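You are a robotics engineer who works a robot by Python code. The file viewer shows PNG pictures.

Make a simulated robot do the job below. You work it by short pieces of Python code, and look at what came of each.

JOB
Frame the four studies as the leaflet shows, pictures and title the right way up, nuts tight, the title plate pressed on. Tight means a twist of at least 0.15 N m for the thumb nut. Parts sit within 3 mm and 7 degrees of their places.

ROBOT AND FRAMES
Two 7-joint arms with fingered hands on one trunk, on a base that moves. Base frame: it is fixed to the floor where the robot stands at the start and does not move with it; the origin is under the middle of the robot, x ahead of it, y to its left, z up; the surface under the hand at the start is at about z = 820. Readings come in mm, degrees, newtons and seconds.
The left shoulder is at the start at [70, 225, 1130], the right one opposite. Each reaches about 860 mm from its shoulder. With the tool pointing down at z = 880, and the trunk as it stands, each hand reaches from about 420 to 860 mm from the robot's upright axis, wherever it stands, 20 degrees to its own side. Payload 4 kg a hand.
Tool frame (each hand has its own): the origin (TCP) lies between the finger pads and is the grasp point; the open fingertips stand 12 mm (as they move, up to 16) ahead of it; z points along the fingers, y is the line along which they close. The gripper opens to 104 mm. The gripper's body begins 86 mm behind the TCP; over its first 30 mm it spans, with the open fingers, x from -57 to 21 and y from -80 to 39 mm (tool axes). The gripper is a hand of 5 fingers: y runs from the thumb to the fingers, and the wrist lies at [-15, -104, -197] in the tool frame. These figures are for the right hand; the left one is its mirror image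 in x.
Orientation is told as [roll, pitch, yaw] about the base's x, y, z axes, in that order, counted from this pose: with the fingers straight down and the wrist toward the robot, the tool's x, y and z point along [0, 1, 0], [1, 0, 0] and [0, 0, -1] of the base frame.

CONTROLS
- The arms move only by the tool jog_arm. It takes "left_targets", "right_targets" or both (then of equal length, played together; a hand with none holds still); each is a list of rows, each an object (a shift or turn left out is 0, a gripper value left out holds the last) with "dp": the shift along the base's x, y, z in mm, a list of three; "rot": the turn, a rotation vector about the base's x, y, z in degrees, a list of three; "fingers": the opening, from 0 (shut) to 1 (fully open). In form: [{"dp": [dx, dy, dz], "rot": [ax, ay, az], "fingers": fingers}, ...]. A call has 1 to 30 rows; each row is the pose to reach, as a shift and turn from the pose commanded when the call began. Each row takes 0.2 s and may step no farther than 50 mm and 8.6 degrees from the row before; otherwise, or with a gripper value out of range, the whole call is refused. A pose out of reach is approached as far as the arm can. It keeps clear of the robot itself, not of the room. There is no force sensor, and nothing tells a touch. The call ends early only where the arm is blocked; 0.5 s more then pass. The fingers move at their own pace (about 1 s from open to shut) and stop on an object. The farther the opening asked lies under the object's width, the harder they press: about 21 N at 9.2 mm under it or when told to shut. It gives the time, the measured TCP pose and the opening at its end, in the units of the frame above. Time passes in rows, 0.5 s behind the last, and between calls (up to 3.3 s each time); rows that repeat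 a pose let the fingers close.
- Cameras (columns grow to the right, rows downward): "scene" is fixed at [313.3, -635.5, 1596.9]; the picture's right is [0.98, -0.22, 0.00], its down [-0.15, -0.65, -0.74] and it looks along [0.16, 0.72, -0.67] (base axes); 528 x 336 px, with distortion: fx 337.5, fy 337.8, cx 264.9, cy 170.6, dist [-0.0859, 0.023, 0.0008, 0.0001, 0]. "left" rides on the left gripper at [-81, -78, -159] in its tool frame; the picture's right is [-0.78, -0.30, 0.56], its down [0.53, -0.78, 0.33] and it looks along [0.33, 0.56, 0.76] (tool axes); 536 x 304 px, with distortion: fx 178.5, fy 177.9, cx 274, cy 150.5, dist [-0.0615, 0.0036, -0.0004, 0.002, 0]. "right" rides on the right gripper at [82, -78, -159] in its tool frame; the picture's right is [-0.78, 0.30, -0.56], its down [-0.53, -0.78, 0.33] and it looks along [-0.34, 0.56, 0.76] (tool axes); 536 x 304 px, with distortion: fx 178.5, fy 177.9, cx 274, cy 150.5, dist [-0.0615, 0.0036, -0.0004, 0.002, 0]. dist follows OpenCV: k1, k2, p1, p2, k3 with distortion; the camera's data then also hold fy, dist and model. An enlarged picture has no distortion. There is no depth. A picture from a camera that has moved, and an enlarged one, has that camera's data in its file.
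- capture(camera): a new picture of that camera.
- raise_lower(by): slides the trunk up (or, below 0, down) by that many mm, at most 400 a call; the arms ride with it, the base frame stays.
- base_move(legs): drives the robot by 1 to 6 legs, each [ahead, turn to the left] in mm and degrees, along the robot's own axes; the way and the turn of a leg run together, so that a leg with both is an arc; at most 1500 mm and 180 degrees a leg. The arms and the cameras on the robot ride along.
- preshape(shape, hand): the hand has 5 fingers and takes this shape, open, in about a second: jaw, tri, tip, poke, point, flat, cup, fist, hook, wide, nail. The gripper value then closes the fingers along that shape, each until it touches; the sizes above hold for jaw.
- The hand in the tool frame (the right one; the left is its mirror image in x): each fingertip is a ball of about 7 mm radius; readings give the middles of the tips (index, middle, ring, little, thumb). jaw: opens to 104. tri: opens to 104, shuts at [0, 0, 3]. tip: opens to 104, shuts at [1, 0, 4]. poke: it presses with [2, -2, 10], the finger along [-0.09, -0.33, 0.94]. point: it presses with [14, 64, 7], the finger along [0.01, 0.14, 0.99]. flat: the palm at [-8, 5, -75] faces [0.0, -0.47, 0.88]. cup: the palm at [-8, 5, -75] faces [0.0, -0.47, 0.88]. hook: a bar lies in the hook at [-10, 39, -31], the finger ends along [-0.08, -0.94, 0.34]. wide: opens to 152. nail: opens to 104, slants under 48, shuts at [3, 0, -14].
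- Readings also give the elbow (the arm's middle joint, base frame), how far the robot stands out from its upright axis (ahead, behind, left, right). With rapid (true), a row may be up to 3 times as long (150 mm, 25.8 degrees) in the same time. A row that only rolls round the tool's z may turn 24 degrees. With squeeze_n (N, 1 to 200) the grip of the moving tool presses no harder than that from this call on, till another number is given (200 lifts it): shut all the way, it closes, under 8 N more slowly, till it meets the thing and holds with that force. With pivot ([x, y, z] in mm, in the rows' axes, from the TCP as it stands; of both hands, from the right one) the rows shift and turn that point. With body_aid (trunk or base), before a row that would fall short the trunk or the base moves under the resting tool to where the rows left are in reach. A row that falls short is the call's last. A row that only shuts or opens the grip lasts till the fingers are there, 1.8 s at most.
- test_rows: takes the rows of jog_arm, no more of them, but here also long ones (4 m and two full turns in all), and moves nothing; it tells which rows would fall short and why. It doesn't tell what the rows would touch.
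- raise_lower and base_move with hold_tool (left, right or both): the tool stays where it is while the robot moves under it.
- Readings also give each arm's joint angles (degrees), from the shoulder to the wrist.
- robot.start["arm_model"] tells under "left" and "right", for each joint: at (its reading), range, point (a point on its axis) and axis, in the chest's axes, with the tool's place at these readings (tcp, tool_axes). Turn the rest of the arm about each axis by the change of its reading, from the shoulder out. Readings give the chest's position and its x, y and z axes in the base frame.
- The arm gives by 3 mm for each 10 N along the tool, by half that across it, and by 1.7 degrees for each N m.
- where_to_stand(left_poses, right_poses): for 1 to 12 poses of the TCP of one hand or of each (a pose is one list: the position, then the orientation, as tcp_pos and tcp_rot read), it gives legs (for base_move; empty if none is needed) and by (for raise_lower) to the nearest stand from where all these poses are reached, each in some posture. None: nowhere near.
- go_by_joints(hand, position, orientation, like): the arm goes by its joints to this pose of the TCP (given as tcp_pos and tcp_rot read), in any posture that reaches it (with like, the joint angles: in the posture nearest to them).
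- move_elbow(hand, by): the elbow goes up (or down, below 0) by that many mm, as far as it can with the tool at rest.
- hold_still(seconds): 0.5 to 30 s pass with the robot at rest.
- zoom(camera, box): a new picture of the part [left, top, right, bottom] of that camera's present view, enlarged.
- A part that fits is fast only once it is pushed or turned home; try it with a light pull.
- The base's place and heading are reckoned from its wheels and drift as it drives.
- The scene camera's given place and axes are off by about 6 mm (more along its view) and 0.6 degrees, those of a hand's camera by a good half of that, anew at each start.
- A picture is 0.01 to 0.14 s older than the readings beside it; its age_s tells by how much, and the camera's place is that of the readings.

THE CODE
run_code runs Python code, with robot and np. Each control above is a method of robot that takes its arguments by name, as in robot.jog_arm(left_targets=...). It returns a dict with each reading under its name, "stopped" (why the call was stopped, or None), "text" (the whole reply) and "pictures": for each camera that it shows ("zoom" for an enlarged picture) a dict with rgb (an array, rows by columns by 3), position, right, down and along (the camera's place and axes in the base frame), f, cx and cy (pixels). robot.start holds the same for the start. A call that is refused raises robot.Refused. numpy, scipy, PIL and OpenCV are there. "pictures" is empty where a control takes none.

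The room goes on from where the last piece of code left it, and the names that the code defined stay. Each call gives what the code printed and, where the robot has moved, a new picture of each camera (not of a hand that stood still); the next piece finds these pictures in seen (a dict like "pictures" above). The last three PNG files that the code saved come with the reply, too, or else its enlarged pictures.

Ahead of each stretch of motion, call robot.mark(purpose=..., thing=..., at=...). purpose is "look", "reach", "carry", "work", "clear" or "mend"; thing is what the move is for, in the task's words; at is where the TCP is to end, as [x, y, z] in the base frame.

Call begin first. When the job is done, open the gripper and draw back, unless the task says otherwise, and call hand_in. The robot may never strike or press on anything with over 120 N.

Request:
begin()

```text
The code runs in /workdir/runs/start0.
t: 0.0
left_tcp_pos: [447.9, 414.8, 1132.9]
left_tcp_rot: [0.1, 0.1, 0.1]
left_grip_width: 103.6
left_shape: jaw
left_fingertips: [[-5.9, 58.3, 3.4], [11.4, 59.1, 4.4], [27.7, 60.1, 0.4], [42.9, 56.9, -19.0], [-0.8, -58.8, 1.6]]
left_joint angles: [58.6, 67.1, -7.2, 110.8, 74.7, -111.7, 23.7]
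left_elbow: [193.1, 527.2, 1079.8]
right_tcp_pos: [531.7, -19.4, 1132.9]
right_tcp_rot: [0.0, 0.1, 0.0]
right_grip_width: 103.5
right_shape: jaw
right_fingertips: [[5.9, 57.8, 3.1], [-10.2, 58.8, 3.8], [-28.6, 58.6, -0.3], [-43.5, 57.8, -18.9], [0.2, -59.0, 2.3]]
right_joint angles: [92.2, 13.6, -55.5, 97.5, 56.2, -115.2, 65.6]
right_elbow: [395.0, -287.5, 1155.1]
trunk travel left (down, up): [-625.0, 315.0]
robot x, y, heading: [0.6, 0.6, -0.1]
stands out: [608.0, 270.0, 604.0, 357.0]
chest position: [0.5, -0.0, 1129.6]
chest axes: [[1.0, 0.0, -0.0002], [0.0, 1.0, -0.0002], [0.0002, 0.0002, 1.0]]
at 0 s; pictures: scene, right, left
```

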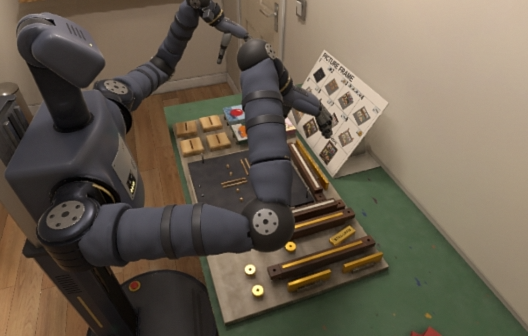

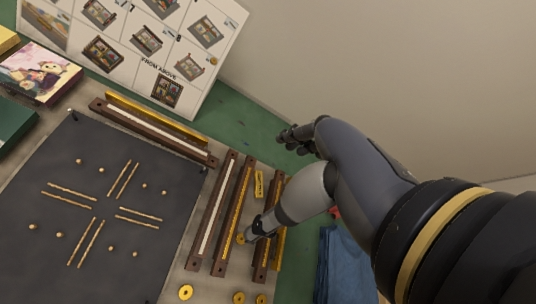

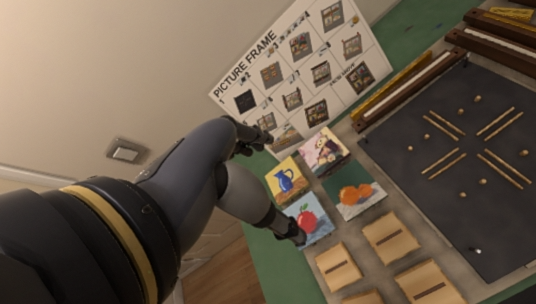

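```python
from PIL import Image
import cv2, json
print(robot.start.keys())
for k,v in robot.start['pictures'].items():
    print(k,{a:(b if a!='rgb' else b.shape) for a,b in v.items()})
def save(p,name,scale=1):
    im=Image.fromarray(p['rgb'])
    if scale!=1: im=im.resize((int(im.width*scale),int(im.height*scale)),Image.LANCZOS)
    im.save(name)
z=robot.zoom(camera='scene',box=[280,40,400,180]);print(z['text'])
print({a:(b if a!='rgb' else b.shape) for a,b in z['pictures']['zoom'].items()})
save(z['pictures']['zoom'],'a.png')
z=robot.zoom(camera='left',box=[200,0,400,170]);save(z['pictures']['zoom'],'b.png')
z=robot.zoom(camera='right',box=[10,0,260,130]);save(z['pictures']['zoom'],'c.png')
```

```text
dict_keys(['stopped', 'text', 't', 'left_tcp_pos', 'left_tcp_rot', 'left_grip_width', 'left_shape', 'left_fingertips', 'left_joint angles', 'left_elbow', 'right_tcp_pos', 'right_tcp_rot', 'right_grip_width', 'right_shape', 'right_fingertips', 'right_joint angles', 'right_elbow', 'trunk travel left (down, up)', 'robot x, y, heading', 'stands out', 'chest position', 'chest axes', 'pictures', 'arm_model'])
scene {'position': array([ 313.3, -635.5, 1596.9]), 'right': array([ 0.976, -0.218,  0.   ]), 'down': array([-0.146 , -0.6537, -0.7425]), 'along': array([ 0.1619,  0.7246, -0.6698]), 'f': 337.5, 'cx': 264.9, 'cy': 170.6, 'fy': 337.8, 'dist': array([-0.0859,  0.023 ,  0.0008,  0.0001,  0.    ]), 'model': 'radial', 'age_s': 0.029, 'rgb': (336, 528, 3)}
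right {'position': array([ 453.2,   61.6, 1292.2]), 'right': array([ 0.2958, -0.7761,  0.5569]), 'down': array([-0.7768, -0.5347, -0.3327]), 'along': array([ 0.556 , -0.3342, -0.7611]), 'f': 178.5, 'cx': 274.0, 'cy': 150.5, 'fy': 177.9, 'dist': array([-0.0615,  0.0036, -0.0004,  0.002 ,  0.    ]), 'model': 'radial', 'age_s': 0.041, 'rgb': (304, 536, 3)}
left {'position': array([ 371.2,  333.3, 1292.6]), 'right': array([-0.2957, -0.7767, -0.5561]), 'down': array([-0.7772,  0.5341, -0.3327]), 'along': array([ 0.5555,  0.3338, -0.7615]), 'f': 178.5, 'cx': 274.0, 'cy': 150.5, 'fy': 177.9, 'dist': array([-0.0615,  0.0036, -0.0004,  0.002 ,  0.    ]), 'model': 'radial', 'age_s': 0.03, 'rgb': (304, 536, 3)}
2.33 times; it has an f, cx and cy of its own
{'position': array([ 313.3, -635.5, 1596.9]), 'right': array([ 0.976, -0.218,  0.   ]), 'down': array([-0.146 , -0.6537, -0.7425]), 'along': array([ 0.1619,  0.7246, -0.6698]), 'f': 787.3, 'cx': 84.6, 'cy': 312.8, 'age_s': 0.029, 'rgb': (335, 528, 3)}
at 0 s; pictures: a.png, b.png, c.png
```

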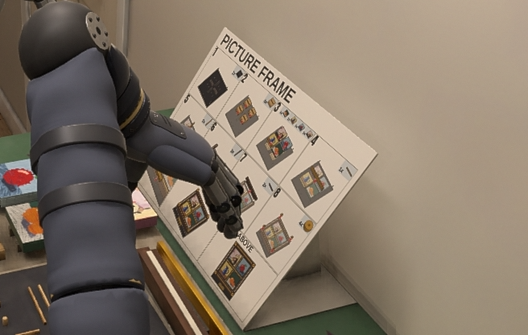

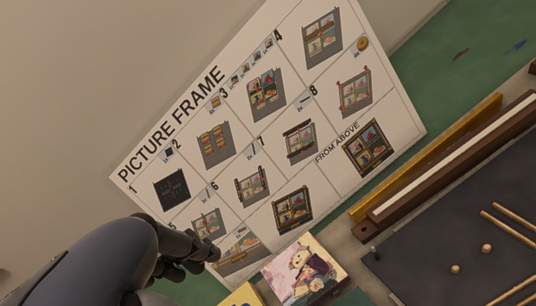

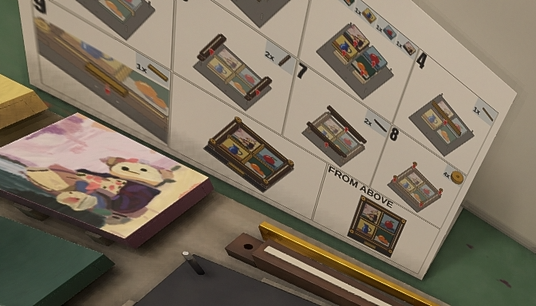

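```python
def zm(cam,cx,cy,s=6):
    W,H=(528,336) if cam=='scene' else (536,304)
    w,h=W/s,H/s
    l=min(max(cx-w/2,0),W-w);t=min(max(cy-h/2,0),H-h)
    z=robot.zoom(camera=cam,box=[float(l),float(t),float(l+w),float(t+h)])
    return z['pictures']['zoom']
def mosaic(ps,name,cols=2,scale=1):
    ims=[p['rgb'] if isinstance(p,dict) else p for p in ps]
    h=max(i.shape[0] for i in ims);w=max(i.shape[1] for i in ims)
    rows=(len(ims)+cols-1)//cols
    M=np.zeros((h*rows,w*cols,3),np.uint8)
    for k,i in enumerate(ims):
        M[(k//cols)*h:(k//cols)*h+i.shape[0],(k%cols)*w:(k%cols)*w+i.shape[1]]=i
    im=Image.fromarray(M)
    if scale!=1: im=im.resize((int(im.width*scale),int(im.height*scale)),Image.LANCZOS)
    im.save(name)
ps=[zm('left',x,y) for x,y in [(250,100),(290,65),(335,25),(260,130),(310,95),(355,65)]]
mosaic(ps,'a.png',2,1.5)
ps=[zm('right',x,y) for x,y in [(60,30),(130,25),(200,30),(110,65),(180,70),(170,95)]]
mosaic(ps,'b.png',2,1.5)
ps=[zm('scene',x,y) for x,y in [(335,80),(350,115)]]
mosaic(ps,'c.png',2,1.5)
```

```text
at 0 s; pictures: a.png, b.png, c.png
```

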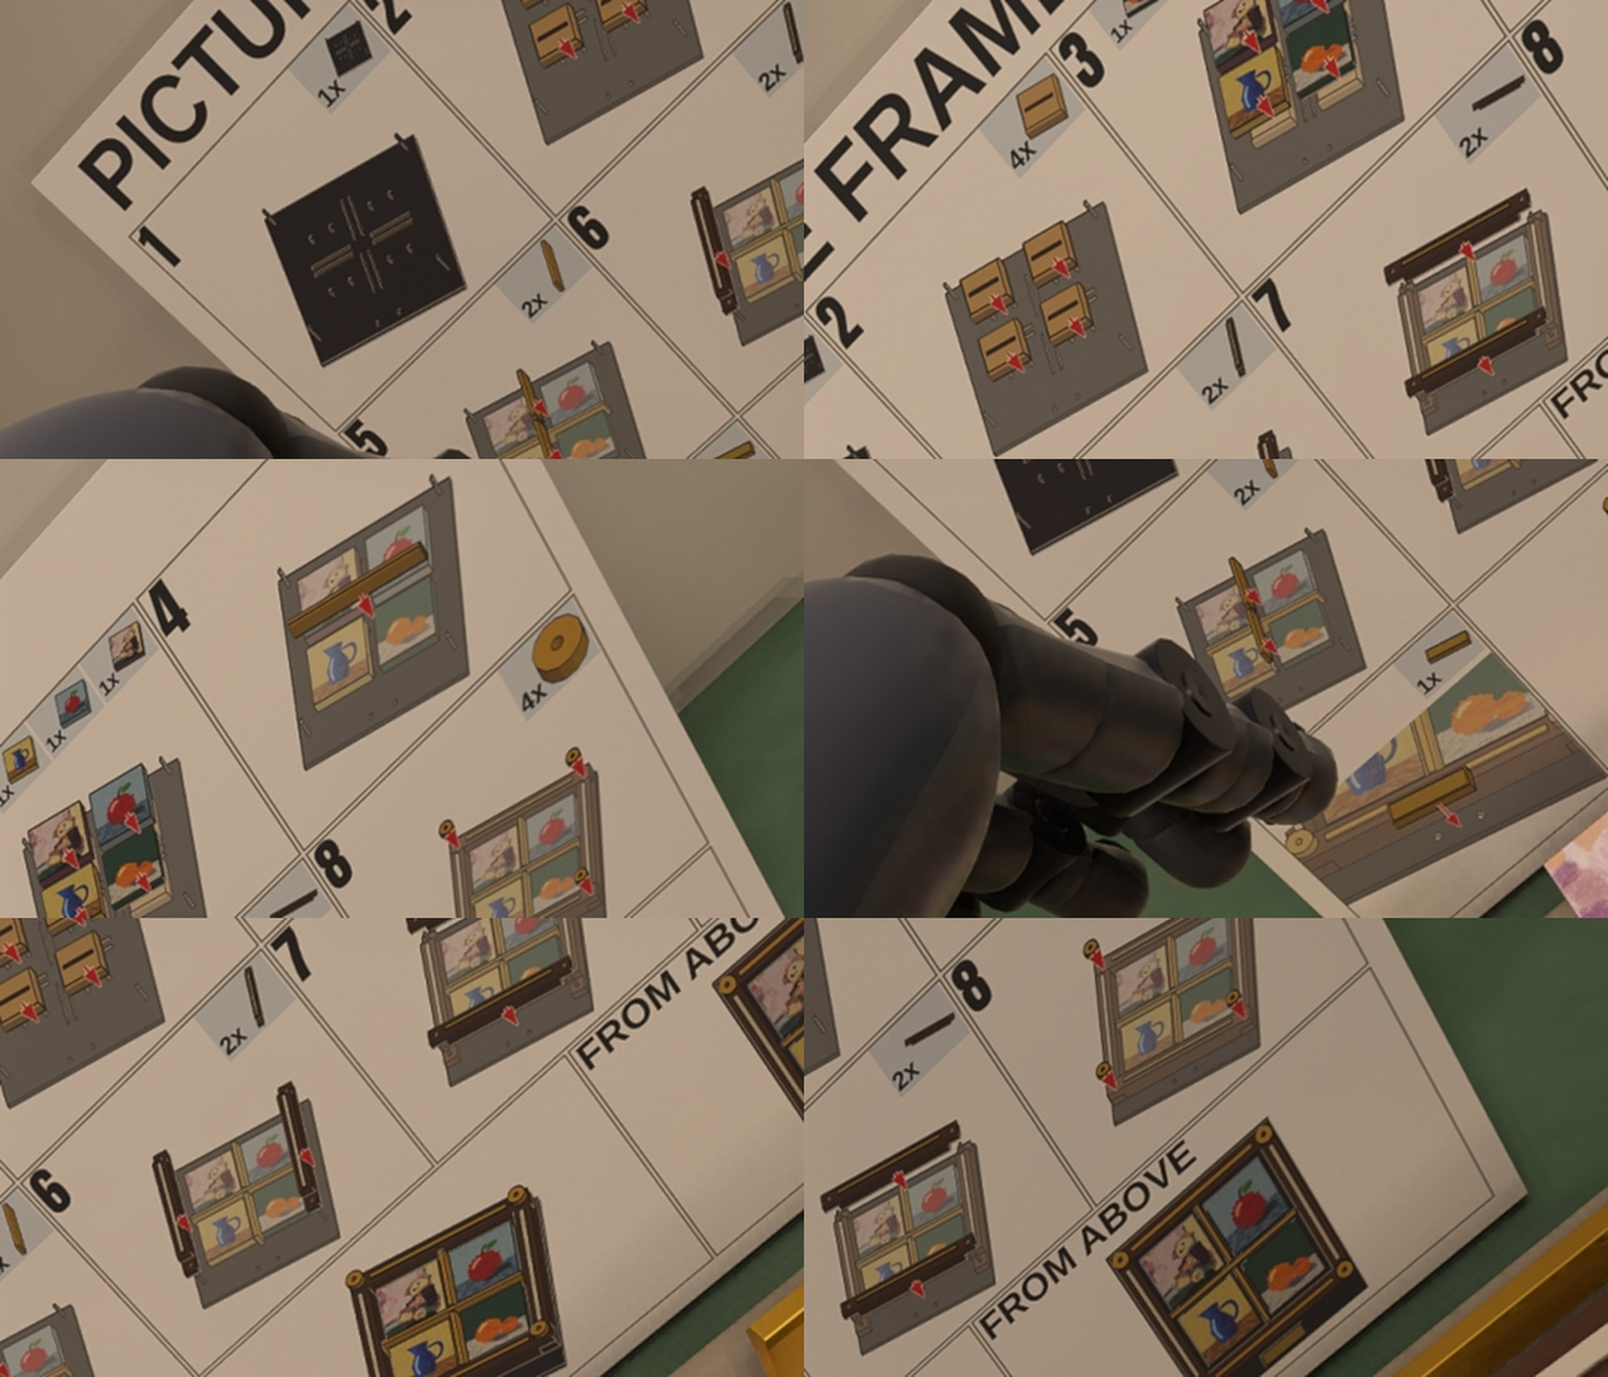

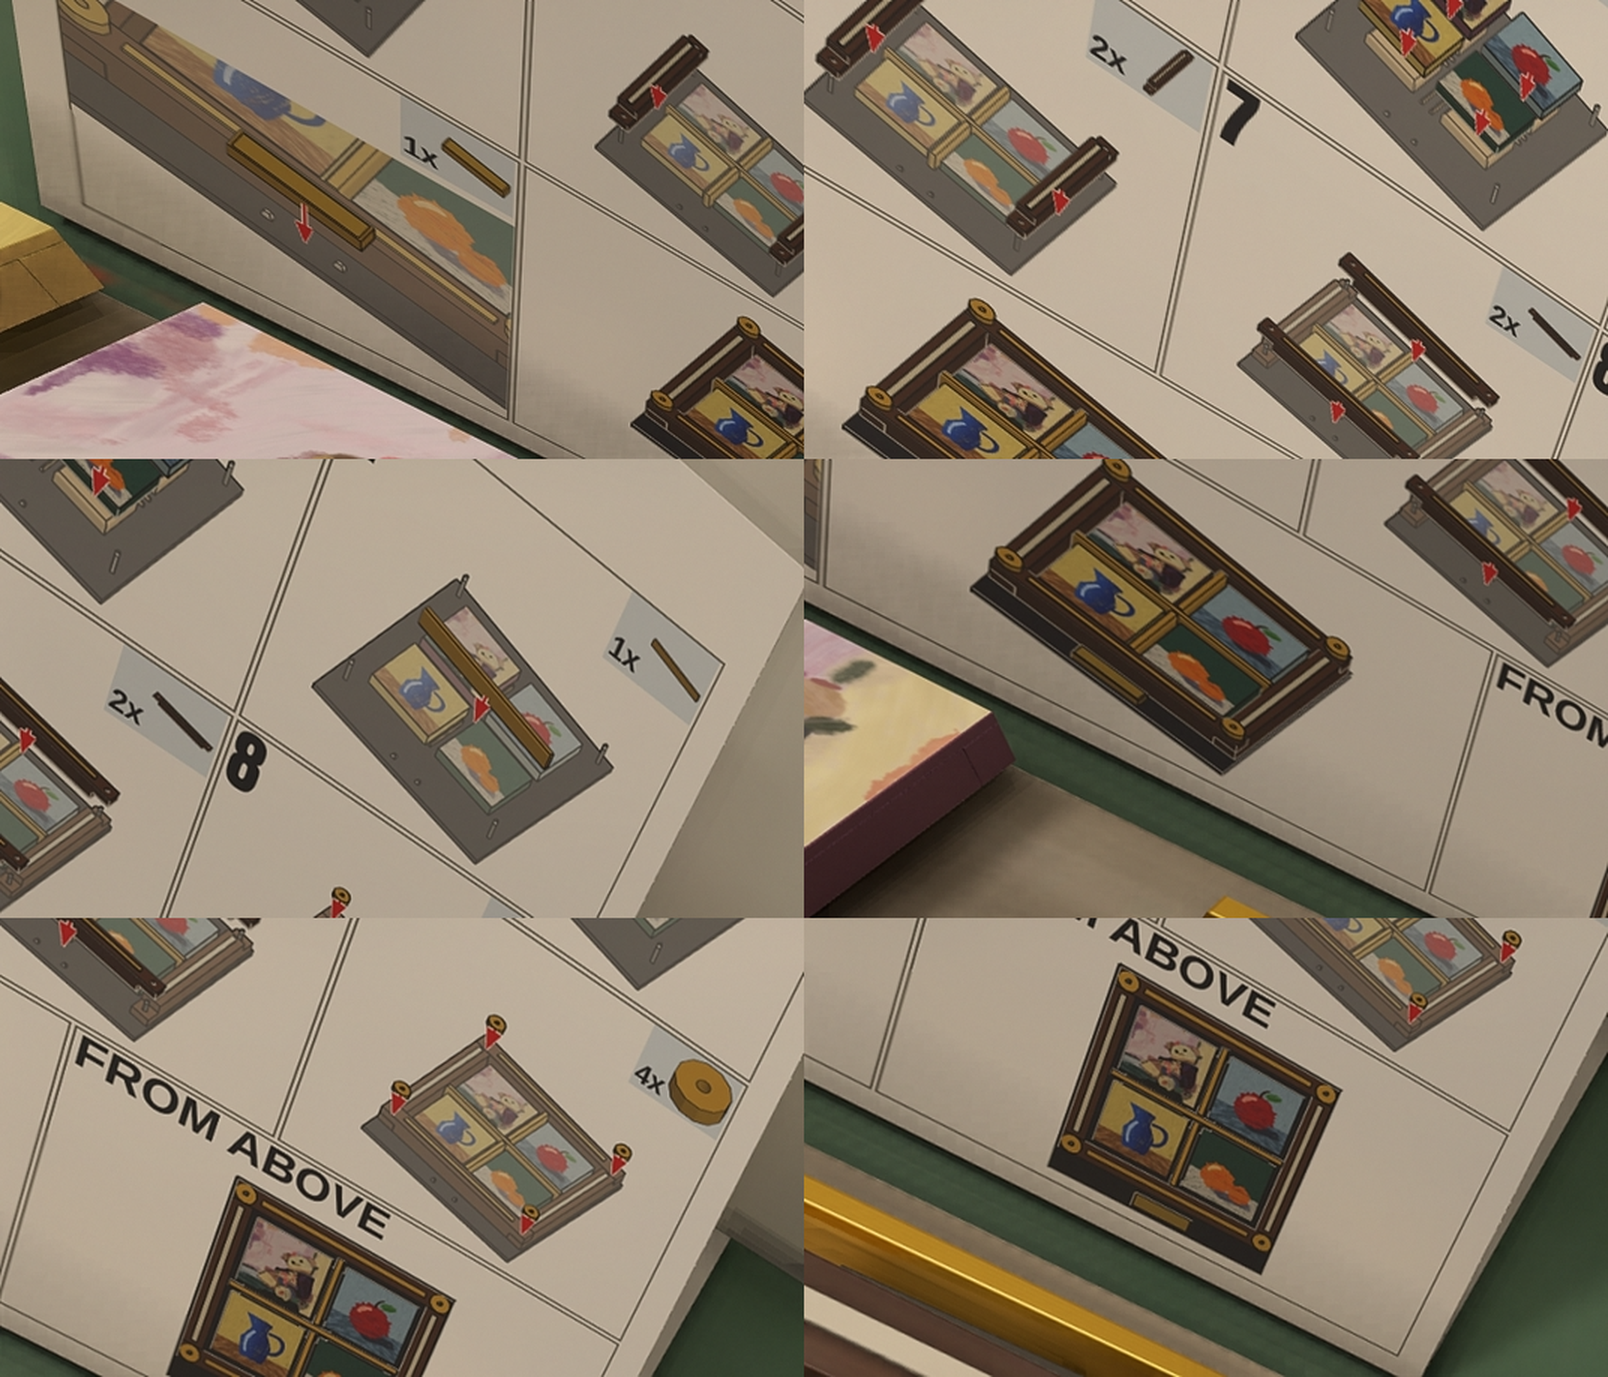

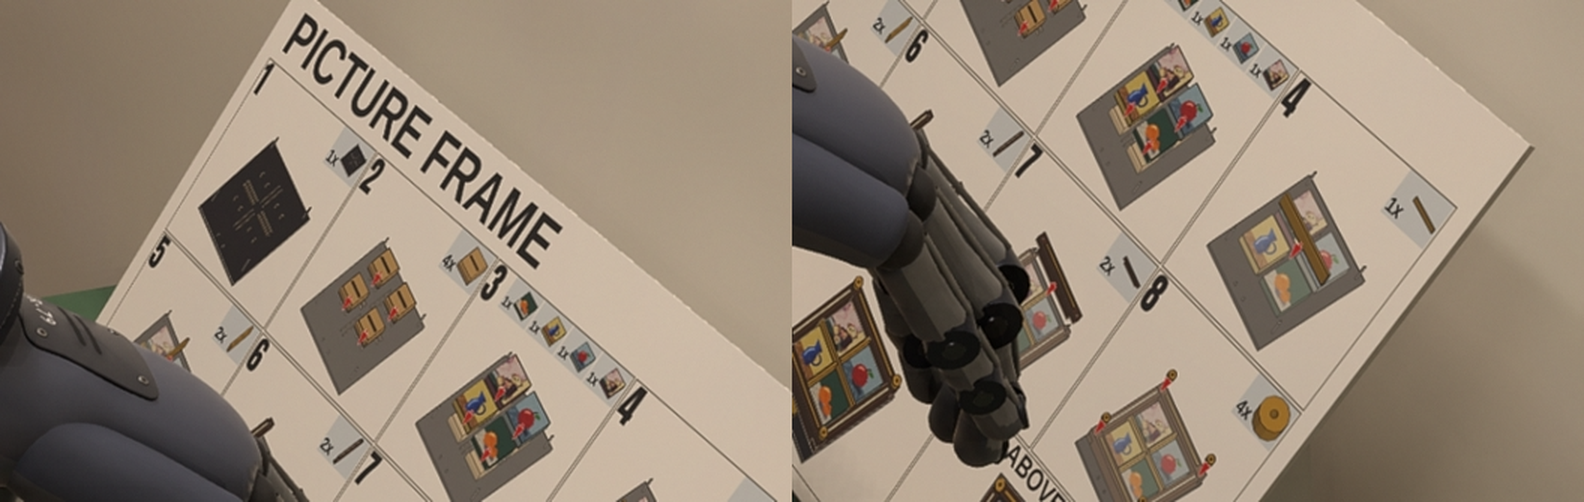

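```python
import time
def proj(p,P):
    P=np.asarray(P,float);d=P-p['position']
    x=d@p['right'];y=d@p['down'];z=d@p['along']
    x=x/z;y=y/z
    if 'dist' in p and p['dist'] is not None:
        k1,k2,p1,p2,k3=p['dist'];r2=x*x+y*y;k=1+k1*r2+k2*r2*r2+k3*r2**3
        x,y=x*k+2*p1*x*y+p2*(r2+2*x*x),y*k+p1*(r2+2*y*y)+2*p2*x*y
    return np.stack([p['f']*x+p['cx'],p.get('fy',p['f'])*y+p['cy']],-1),z
def ray(p,uv):
    u,v=uv
    x=(u-p['cx'])/p['f'];y=(v-p['cy'])/p.get('fy',p['f'])
    if 'dist' in p and p['dist'] is not None:
        K=np.eye(3);x,y=cv2.undistortPointsIter(np.array([[[x,y]]],float),K,np.array(p['dist'],float),None,None,(3,50,1e-9))[0,0]
    d=p['right']*x+p['down']*y+p['along'];return d/np.linalg.norm(d)
def onz(p,uv,z):
    d=ray(p,uv);return p['position']+d*(z-p['position'][2])/d[2]
def tri(rs):
    A=np.zeros((3,3));b=np.zeros(3)
    for o,d in rs:
        d=d/np.linalg.norm(d);M=np.eye(3)-np.outer(d,d);A+=M;b+=M@o
    X=np.linalg.solve(A,b)
    return X,[round(float(np.linalg.norm(np.cross(X-o,d/np.linalg.norm(d)))),2) for o,d in rs]
def tiles(cam,s=5,box=None):
    W,H=(528,336) if cam=='scene' else (536,304)
    if box is None: box=[0,0,W,H]
    w,h=W/s,H/s
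    nx=max(1,int(np.ceil((box[2]-box[0]-w)/(w*0.85)))+1);ny=max(1,int(np.ceil((box[3]-box[1]-h)/(h*0.85)))+1)
    xs=np.linspace(box[0]+w/2,box[2]-w/2,nx) if nx>1 else [(box[0]+box[2])/2]
    ys=np.linspace(box[1]+h/2,box[3]-h/2,ny) if ny>1 else [(box[1]+box[3])/2]
    return [zm(cam,x,y,s) for y in ys for x in xs]
def render(ts,P):
    out=np.zeros(P.shape[:2]+(3,),np.float32);best=np.zeros(P.shape[:2],np.float32)
    for p in ts:
        uv,z=proj(p,P);H,W=p['rgb'].shape[:2]
        m=np.minimum(np.minimum(uv[...,0],W-1-uv[...,0]),np.minimum(uv[...,1],H-1-uv[...,1])).astype(np.float32)
        m[z<=0]=-1
        sel=m>best
        if not sel.any(): continue
        im=cv2.remap(p['rgb'],uv[...,0].astype(np.float32),uv[...,1].astype(np.float32),cv2.INTER_CUBIC)
        sel&=im.sum(-1)>0
        out[sel]=im[sel];best[sel]=m[sel]
    return out.astype(np.uint8)
from PIL import ImageDraw
def ortho(ts,x0,x1,y0,y1,z,s=2,grid=50,name=None,gain=1.0,marks=None):
    # picture: up = +x, left = +y
    xs=x1-np.arange(int((x1-x0)*s))/s;ys=y1-np.arange(int((y1-y0)*s))/s
    X,Y=np.meshgrid(xs,ys,indexing='ij')
    im=render(ts,np.stack([X,Y,np.full_like(X,z)],-1))
    if gain!=1: im=(255*(im/255.)**(1/gain)).astype(np.uint8)
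    I=Image.fromarray(im);D=ImageDraw.Draw(I,'RGBA')
    if grid:
        for x in np.arange(np.ceil(x0/grid)*grid,x1,grid):
            D.line([(0,(x1-x)*s),(I.width,(x1-x)*s)],fill=(0,255,255,60));D.text((2,(x1-x)*s),str(int(x)),fill=(0,255,255,255))
        for y in np.arange(np.ceil(y0/grid)*grid,y1,grid):
            D.line([((y1-y)*s,0),((y1-y)*s,I.height)],fill=(0,255,255,60));D.text(((y1-y)*s+2,2),str(int(y)),fill=(0,255,255,255))
    if marks is not None:
        for m in marks:
            u,v=(y1-m[1])*s,(x1-m[0])*s
            D.line([(u-5,v),(u+5,v)],fill=(255,0,0,255));D.line([(u,v-5),(u,v+5)],fill=(255,0,0,255))
    if name: I.save(name)
    return np.array(I)
t0=time.time()
T0={c:tiles(c,5) for c in ['left','right','scene']}
print(time.time()-t0,[len(v) for v in T0.values()])
ortho(T0['right'],280,850,-400,500,820,1.8,name='a.png',gain=1.3)
ortho(T0['left'],280,850,-300,600,820,1.8,name='b.png',gain=1.3)
ortho(T0['scene'],280,850,-400,600,820,1.6,name='c.png',gain=1.3)
```

```text
42.07457995414734 [36, 36, 36]
at 0 s; pictures: a.png, b.png, c.png
```

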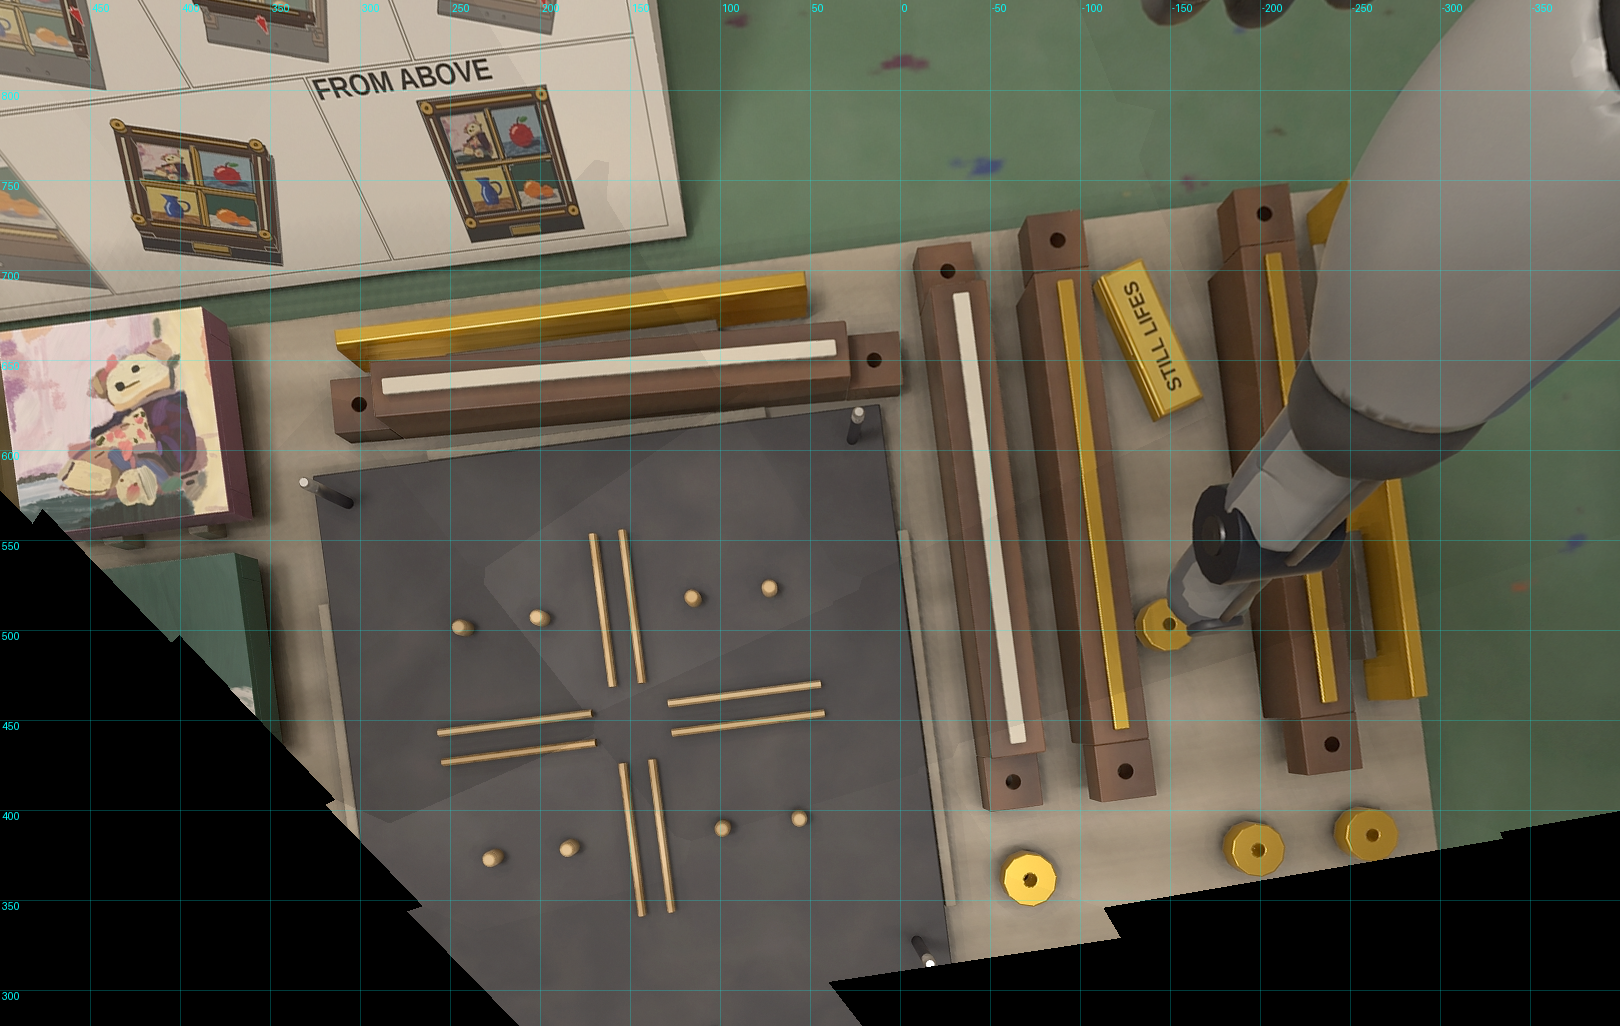

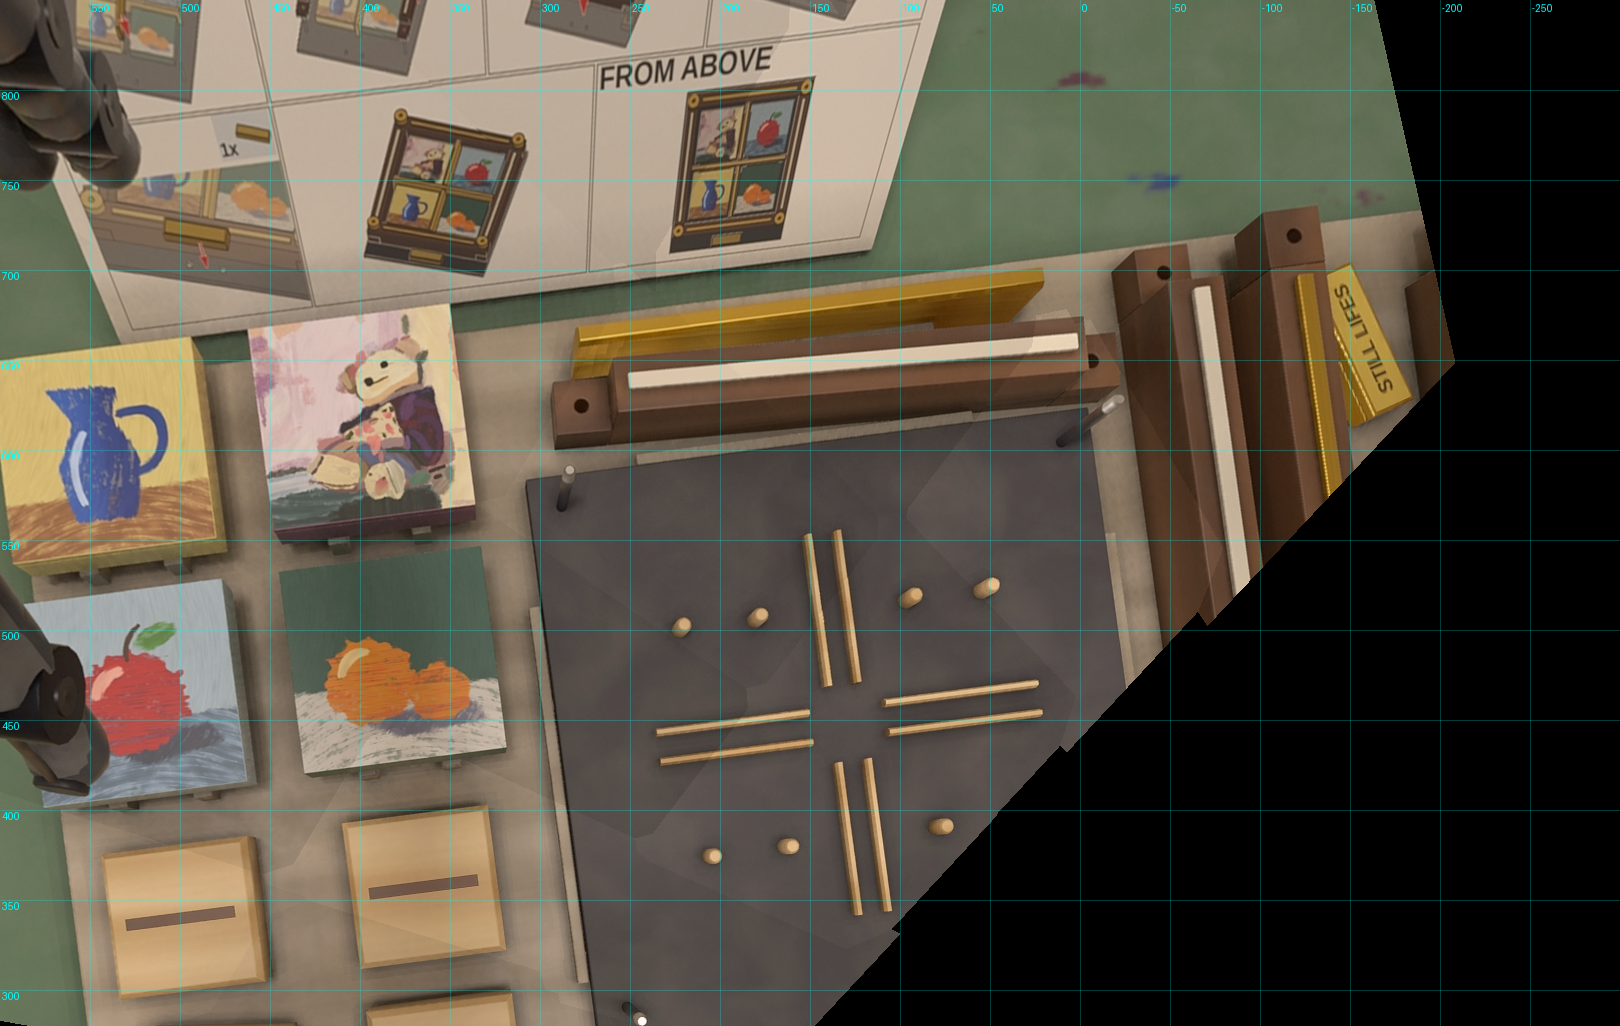

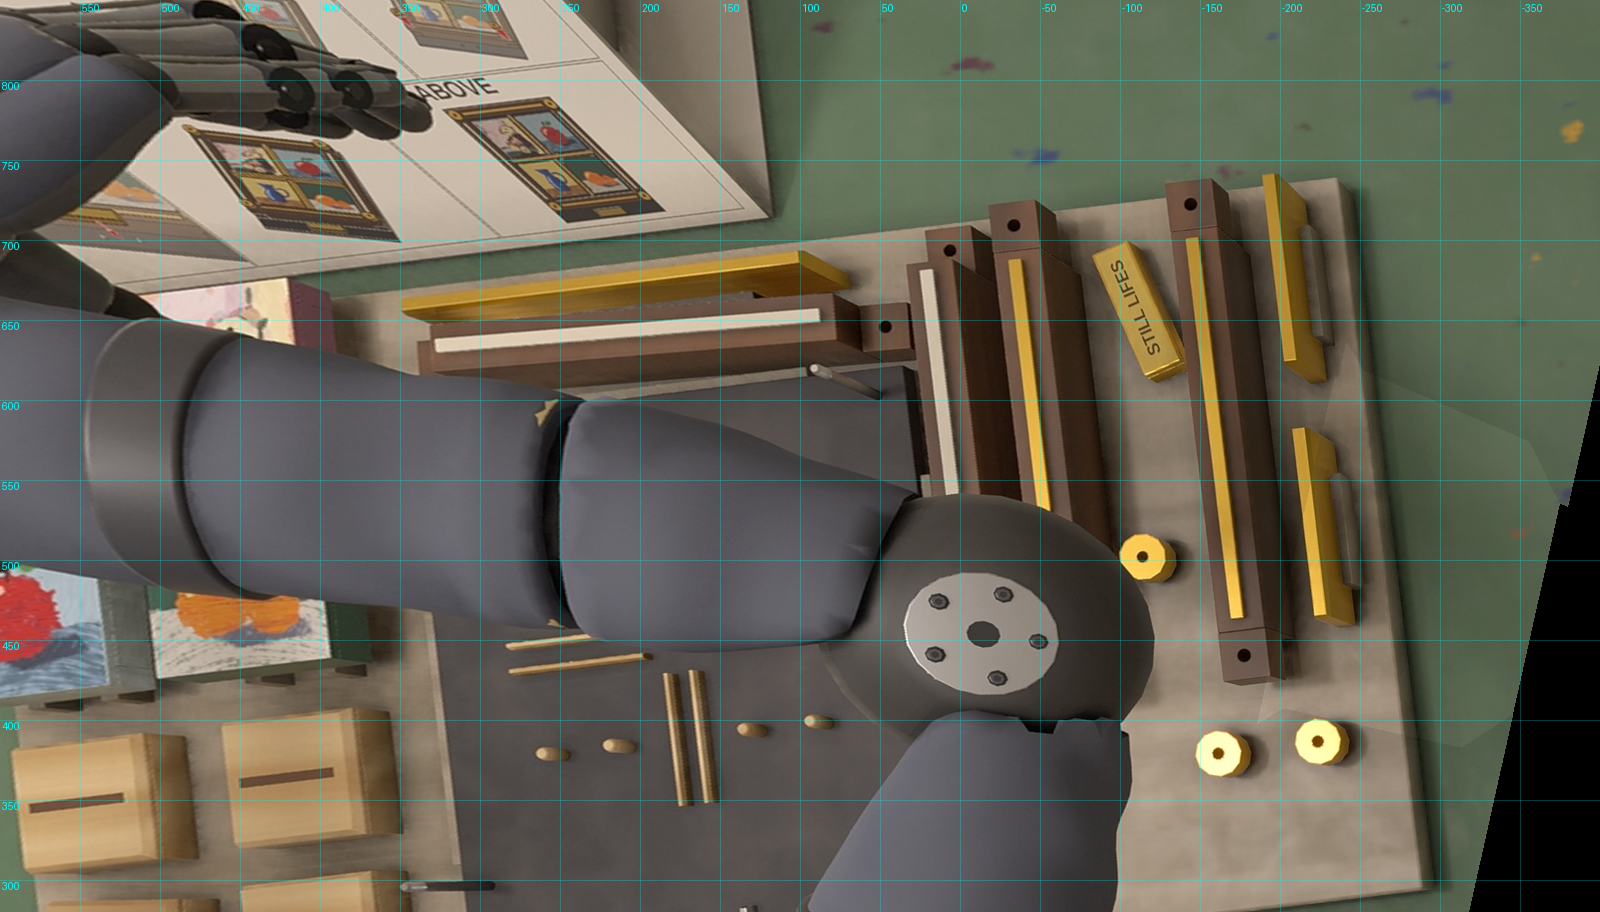

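```python
ortho(T0['left'],130,480,0,620,845,2.5,name='a.png',gain=1.3)
ortho(T0['scene'],130,480,-300,620,845,1.7,name='b.png',gain=1.3)
ps=[zm('scene',x,y) for x,y in [(205,135),(255,120),(300,160),(330,215),(345,255),(270,275)]]
mosaic(ps,'c.png',2,1.5)
print(robot.start['arm_model'])
```

```text
{'left': {'at': [58.61, 67.13, -7.2, 110.84, 74.65, -111.69, 23.69], 'range': [[-66.0, 170.0], [-23.0, 147.0], [-147.0, 147.0], [2.0, 144.0], [-164.0, 164.0], [-115.0, 115.0], [-172.0, 172.0]], 'point': [[69.8, 154.8, 0.1], [69.8, 224.8, 0.1], [102.7, 316.0, -19.9], [191.6, 527.9, -50.9], [247.5, 507.7, 31.0], [343.9, 429.0, 201.2], [377.0, 429.0, 157.3]], 'axis': [[0.0, -1.0, -0.0002], [0.5207, -0.0001, 0.8537], [-0.3318, -0.9214, 0.2023], [0.7151, -0.3855, -0.5831], [-0.457, 0.3734, -0.8073], [-0.3208, -0.9157, -0.2419], [-0.6019, -0.0001, 0.7985]], 'slides': [False, False, False, False, False, False, False], 'tcp': [448.3, 414.0, 4.0], 'tool_axes': [[0.0, 1.0, 0.0001], [1.0, 0.0, 0.0002], [0.0002, 0.0001, -1.0]]}, 'right': {'at': [92.16, 13.62, -55.45, 97.52, 56.21, -115.17, 65.6], 'range': [[-66.0, 170.0], [-23.0, 147.0], [-147.0, 147.0], [2.0, 144.0], [-164.0, 164.0], [-115.0, 115.0], [-172.0, 172.0]], 'point': [[69.8, -155.2, 0.1], [69.8, -225.2, 0.0], [165.9, -248.5, 3.7], [393.7, -286.9, 23.7], [417.8, -207.7, 81.9], [427.0, -33.9, 200.9], [460.1, -34.0, 156.9]], 'axis': [[0.0, -1.0, -0.0002], [0.0379, 0.0002, -0.9993], [0.9712, -0.2355, 0.0368], [-0.1647, -0.5513, 0.8179], [0.0437, 0.8243, 0.5644], [0.7273, -0.4136, 0.5477], [0.6013, -0.0007, -0.799]], 'slides': [False, False, False, False, False, False, False], 'tcp': [531.3, -19.1, 3.6], 'tool_axes': [[0.0008, 1.0, -0.0002], [1.0, -0.0008, -0.0006], [-0.0006, -0.0002, -1.0]]}}
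at 0 s; pictures: a.png, b.png, c.png
```

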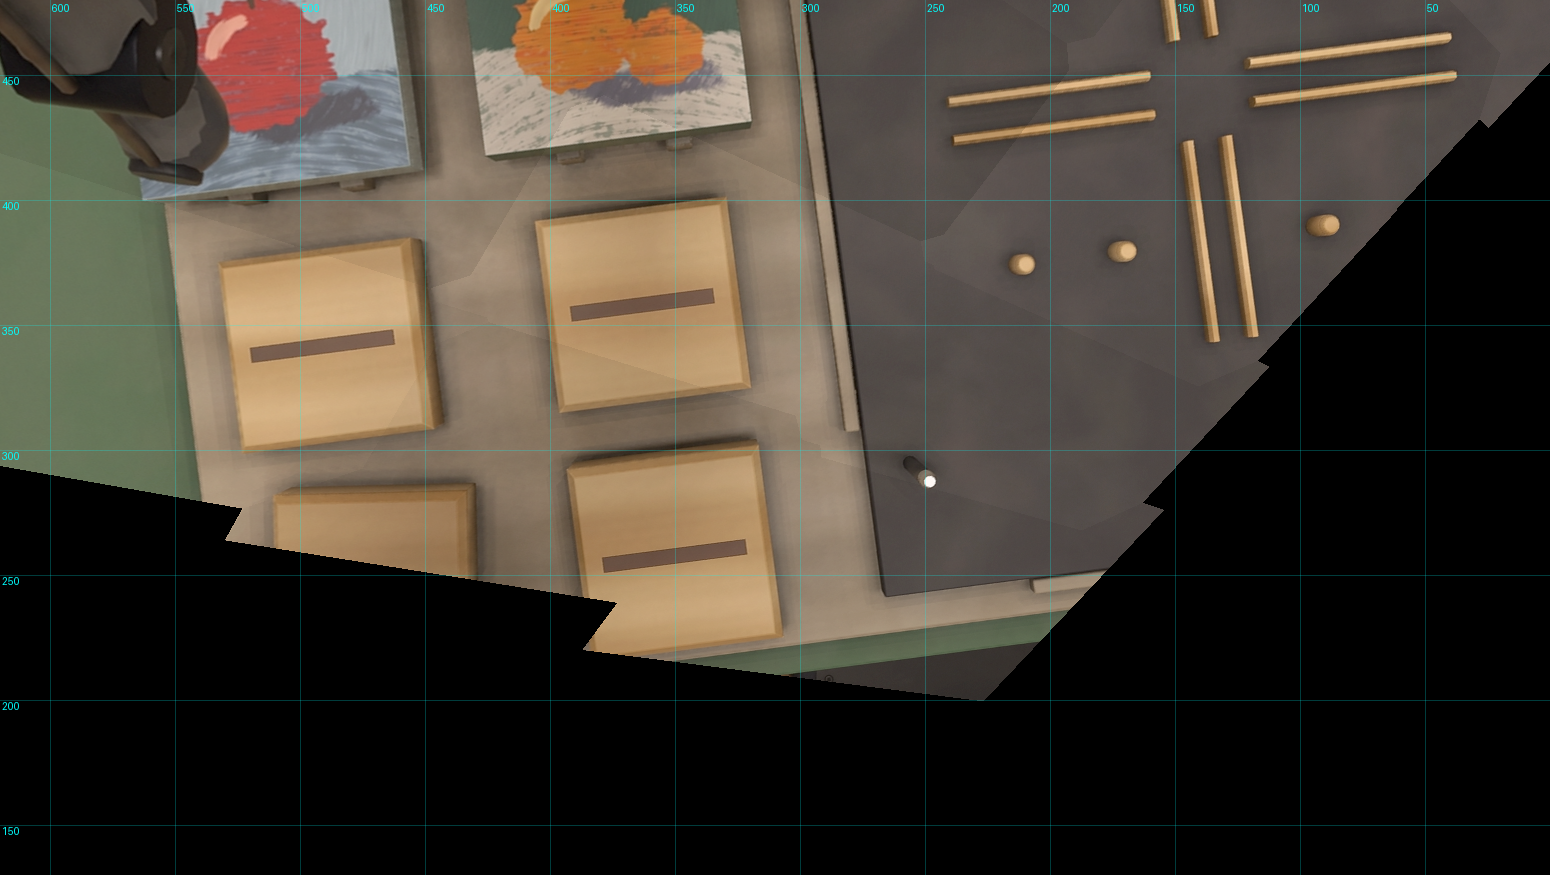

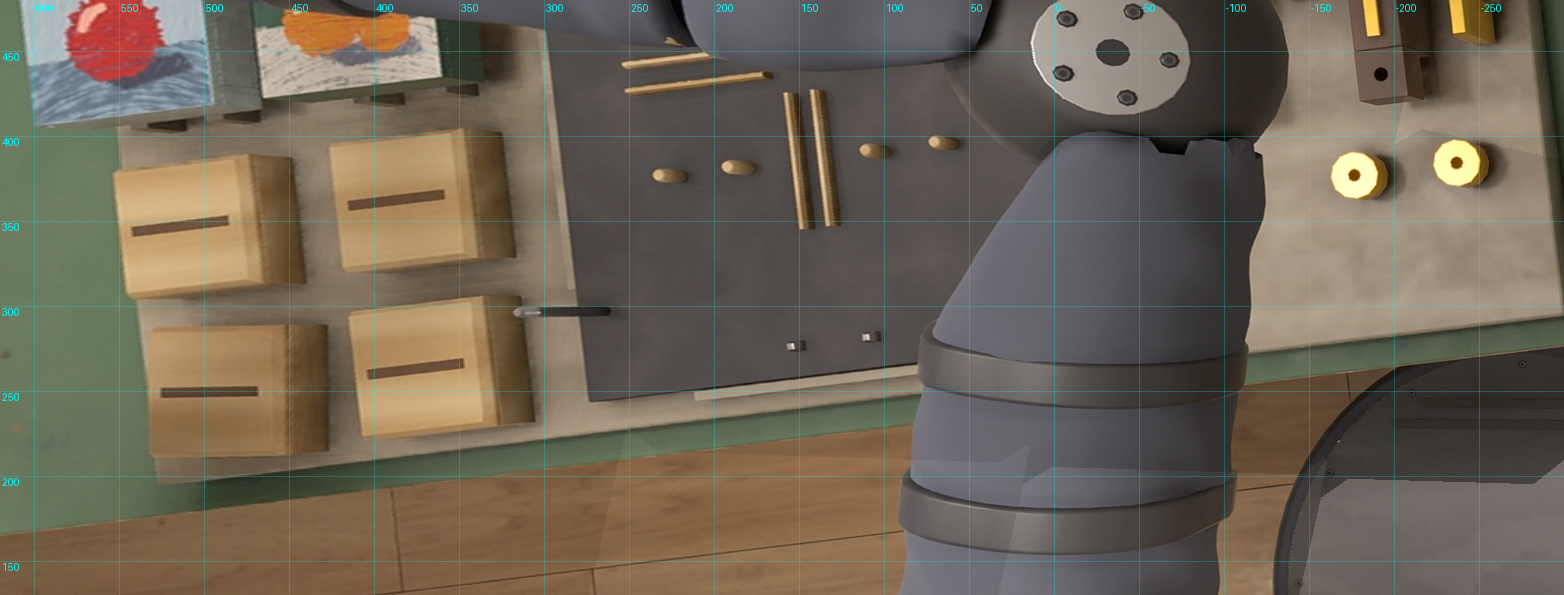

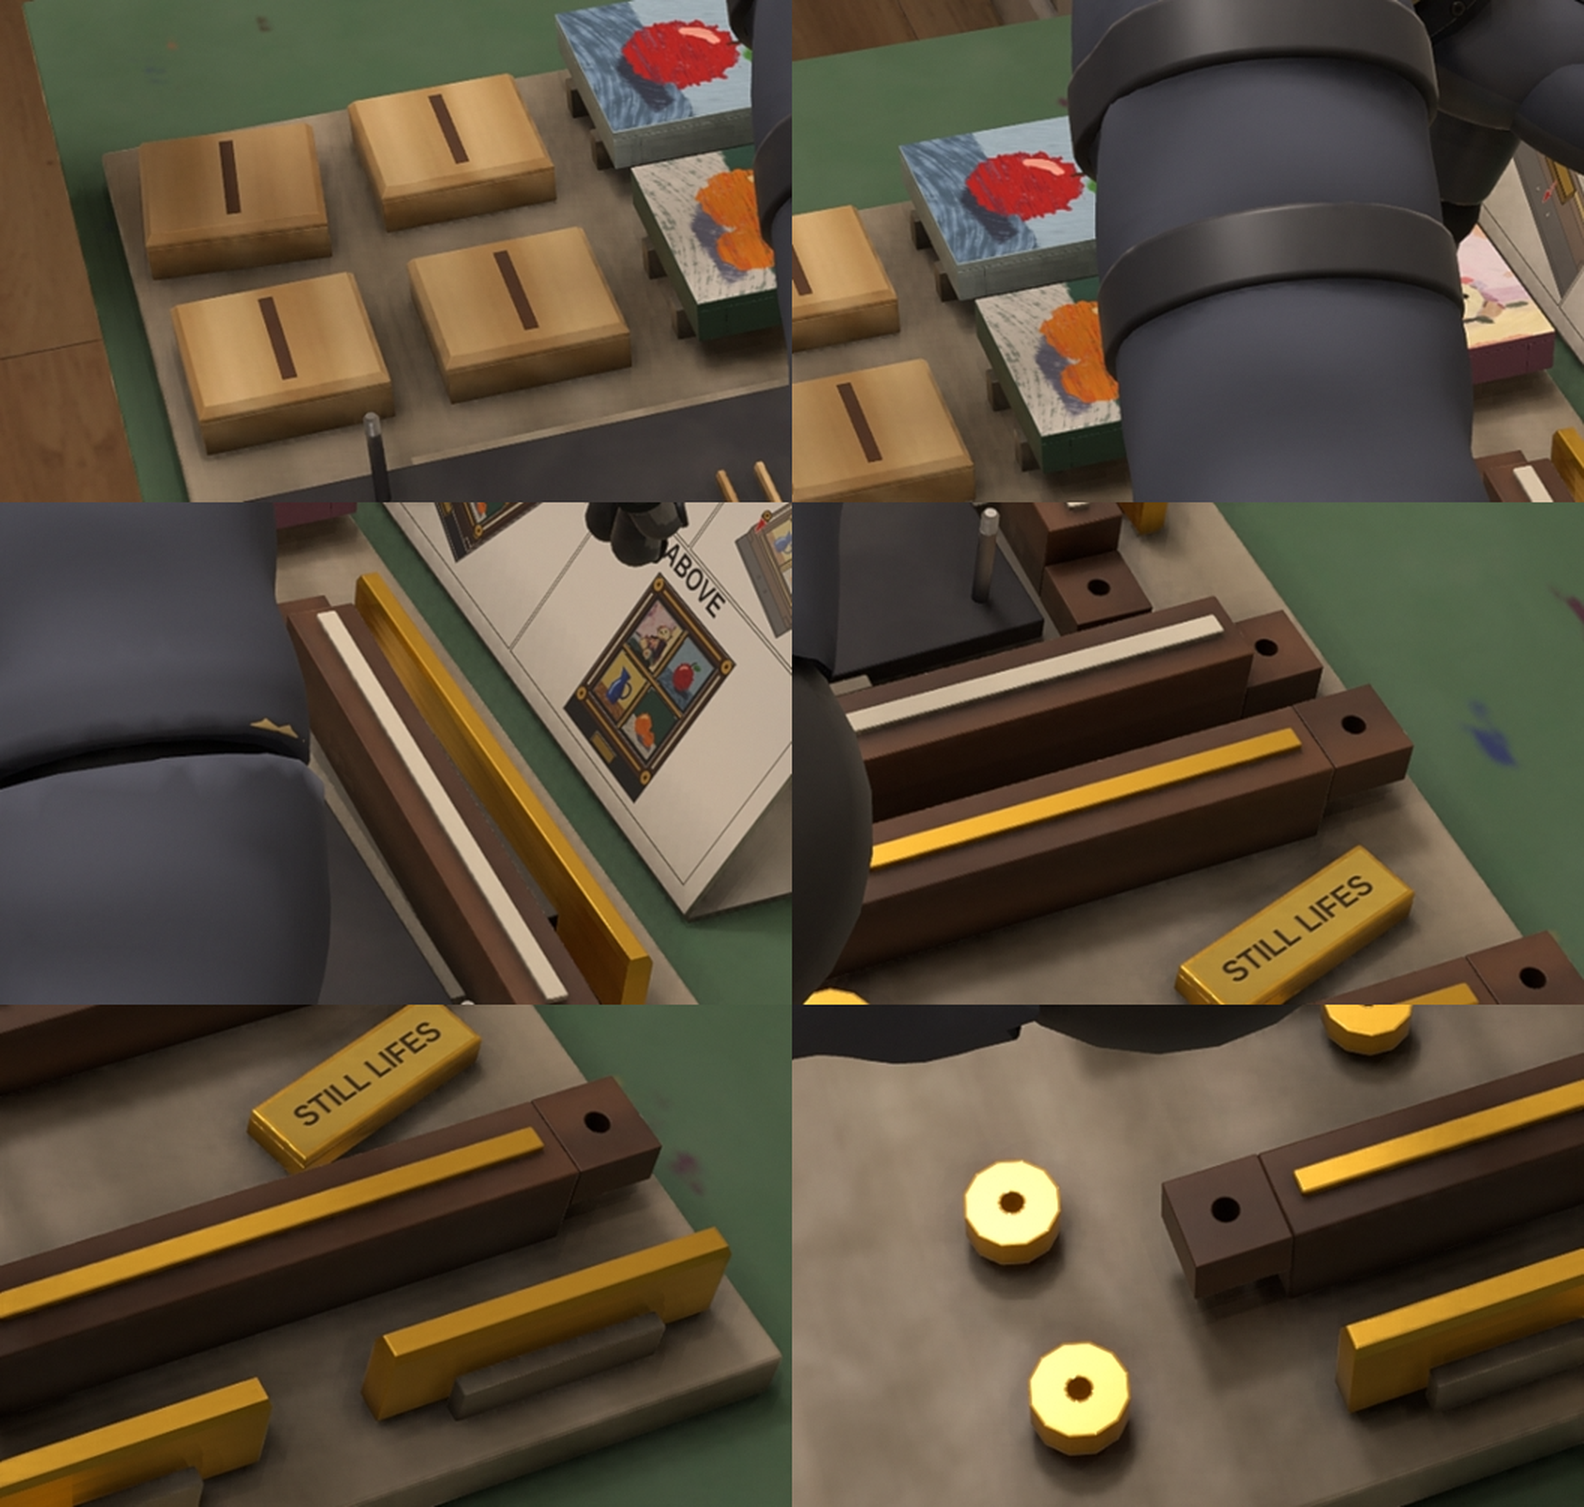

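```python
import pickle,os
from scipy.spatial.transform import Rotation as Rot
from scipy.optimize import least_squares
pickle.dump(T0,open('T0.pkl','wb'))
def camR(p):
    R=np.stack([p['right'],p['down'],p['along']],1);U,S,Vt=np.linalg.svd(R);return U@Vt
sift=cv2.SIFT_create(nfeatures=12000,contrastThreshold=0.015)
def feats(ts,z=850,s=2,ext=(180,900,-350,620)):
    x0,x1,y0,y1=ext
    im=ortho(ts,x0,x1,y0,y1,z,s,grid=0,gain=1.3)
    g=cv2.cvtColor(im,cv2.COLOR_RGB2GRAY)
    mask=cv2.erode((im.sum(-1)>0).astype(np.uint8),np.ones((15,15)))
    k,d=sift.detectAndCompute(g,mask)
    P=np.array([[x1-q.pt[1]/s,y1-q.pt[0]/s,z] for q in k])
    return P,d
F0={c:feats(T0[c]) for c in T0}
def match(Fa,pa,Fb,pb,tol=12):
    m=cv2.BFMatcher().knnMatch(Fa[1],Fb[1],k=2);out=[]
    for a,b in m:
        if a.distance<0.75*b.distance:
            A,B=Fa[0][a.queryIdx],Fb[0][a.trainIdx]
            X,r=tri([(pa['position'],A-pa['position']),(pb['position'],B-pb['position'])])
            if r[0]<tol and 800<X[2]<1100: out.append((A,B,X,r[0]))
    return out
M0={}
for a,b in [('left','right'),('left','scene'),('right','scene')]:
    M0[a,b]=match(F0[a],T0[a][0],F0[b],T0[b][0]);print(a,b,len(M0[a,b]))
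    for m in M0[a,b][::max(1,len(M0[a,b])//12)]: print('  ',m[2].round(1),m[3])
```

```text
left right 511
   [689.9 524.7 878.1] 3.81
   [607.4 430.4 873.8] 3.41
   [577.6 415.2 873.8] 3.3
   [607.8 402.3 873.8] 3.25
   [553.9 393.6 873.7] 3.06
   [563.1 385.  873.8] 3.06
   [558.8 378.3 873.8] 3.1
   [562.1 371.5 873.7] 3.08
   [577.1 360.1 873.6] 2.95
   [577.9 344.1 873.5] 3.1
   [729.7 190.4 867.7] 3.39
   [817.9 -10.7 817.5] 3.53
   [ 626.  -135.4  847.8] 2.8
left scene 182
   [409.1 511.4 877. ] 2.02
   [423.1 478.4 876.5] 1.92
   [437.1 466.6 876.2] 1.97
   [433.2 419.  876.1] 1.72
   [426.3 404.8 876.4] 1.66
   [427.3 385.1 875.8] 1.67
   [641.3 370.8 872. ] 2.01
   [433.2 360.8 874.9] 1.58
   [447.2 344.2 875.2] 1.56
   [707.9 206.9 835.6] 1.77
   [810.9 -14.  815. ] 1.06
   [ 654.5 -127.3  847.8] 0.3
   [ 627.4 -139.2  848.1] 0.23
right scene 106
   [694.7 468.9 855. ] 1.27
   [632.9 379.1 870.3] 1.17
   [638.3 352.7 870.9] 1.09
   [435.2 247.5 845.3] 8.74
   [720.5 208.2 852.3] 1.78
   [838.   89.1 816.5] 2.32
   [ 673.5 -113.6  848.2] 2.48
   [ 672.3 -119.8  848.1] 2.44
   [ 655.1 -121.7  848.2] 2.47
   [ 649.2 -124.5  848.2] 2.49
   [ 635.1 -130.7  848.2] 2.49
   [ 643.2 -132.9  848.1] 2.49
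   [ 627.1 -135.3  848.3] 2.55
   [ 711.8 -174.3  870.6] 2.46
at 0 s; pictures: none, as the robot has not moved
```

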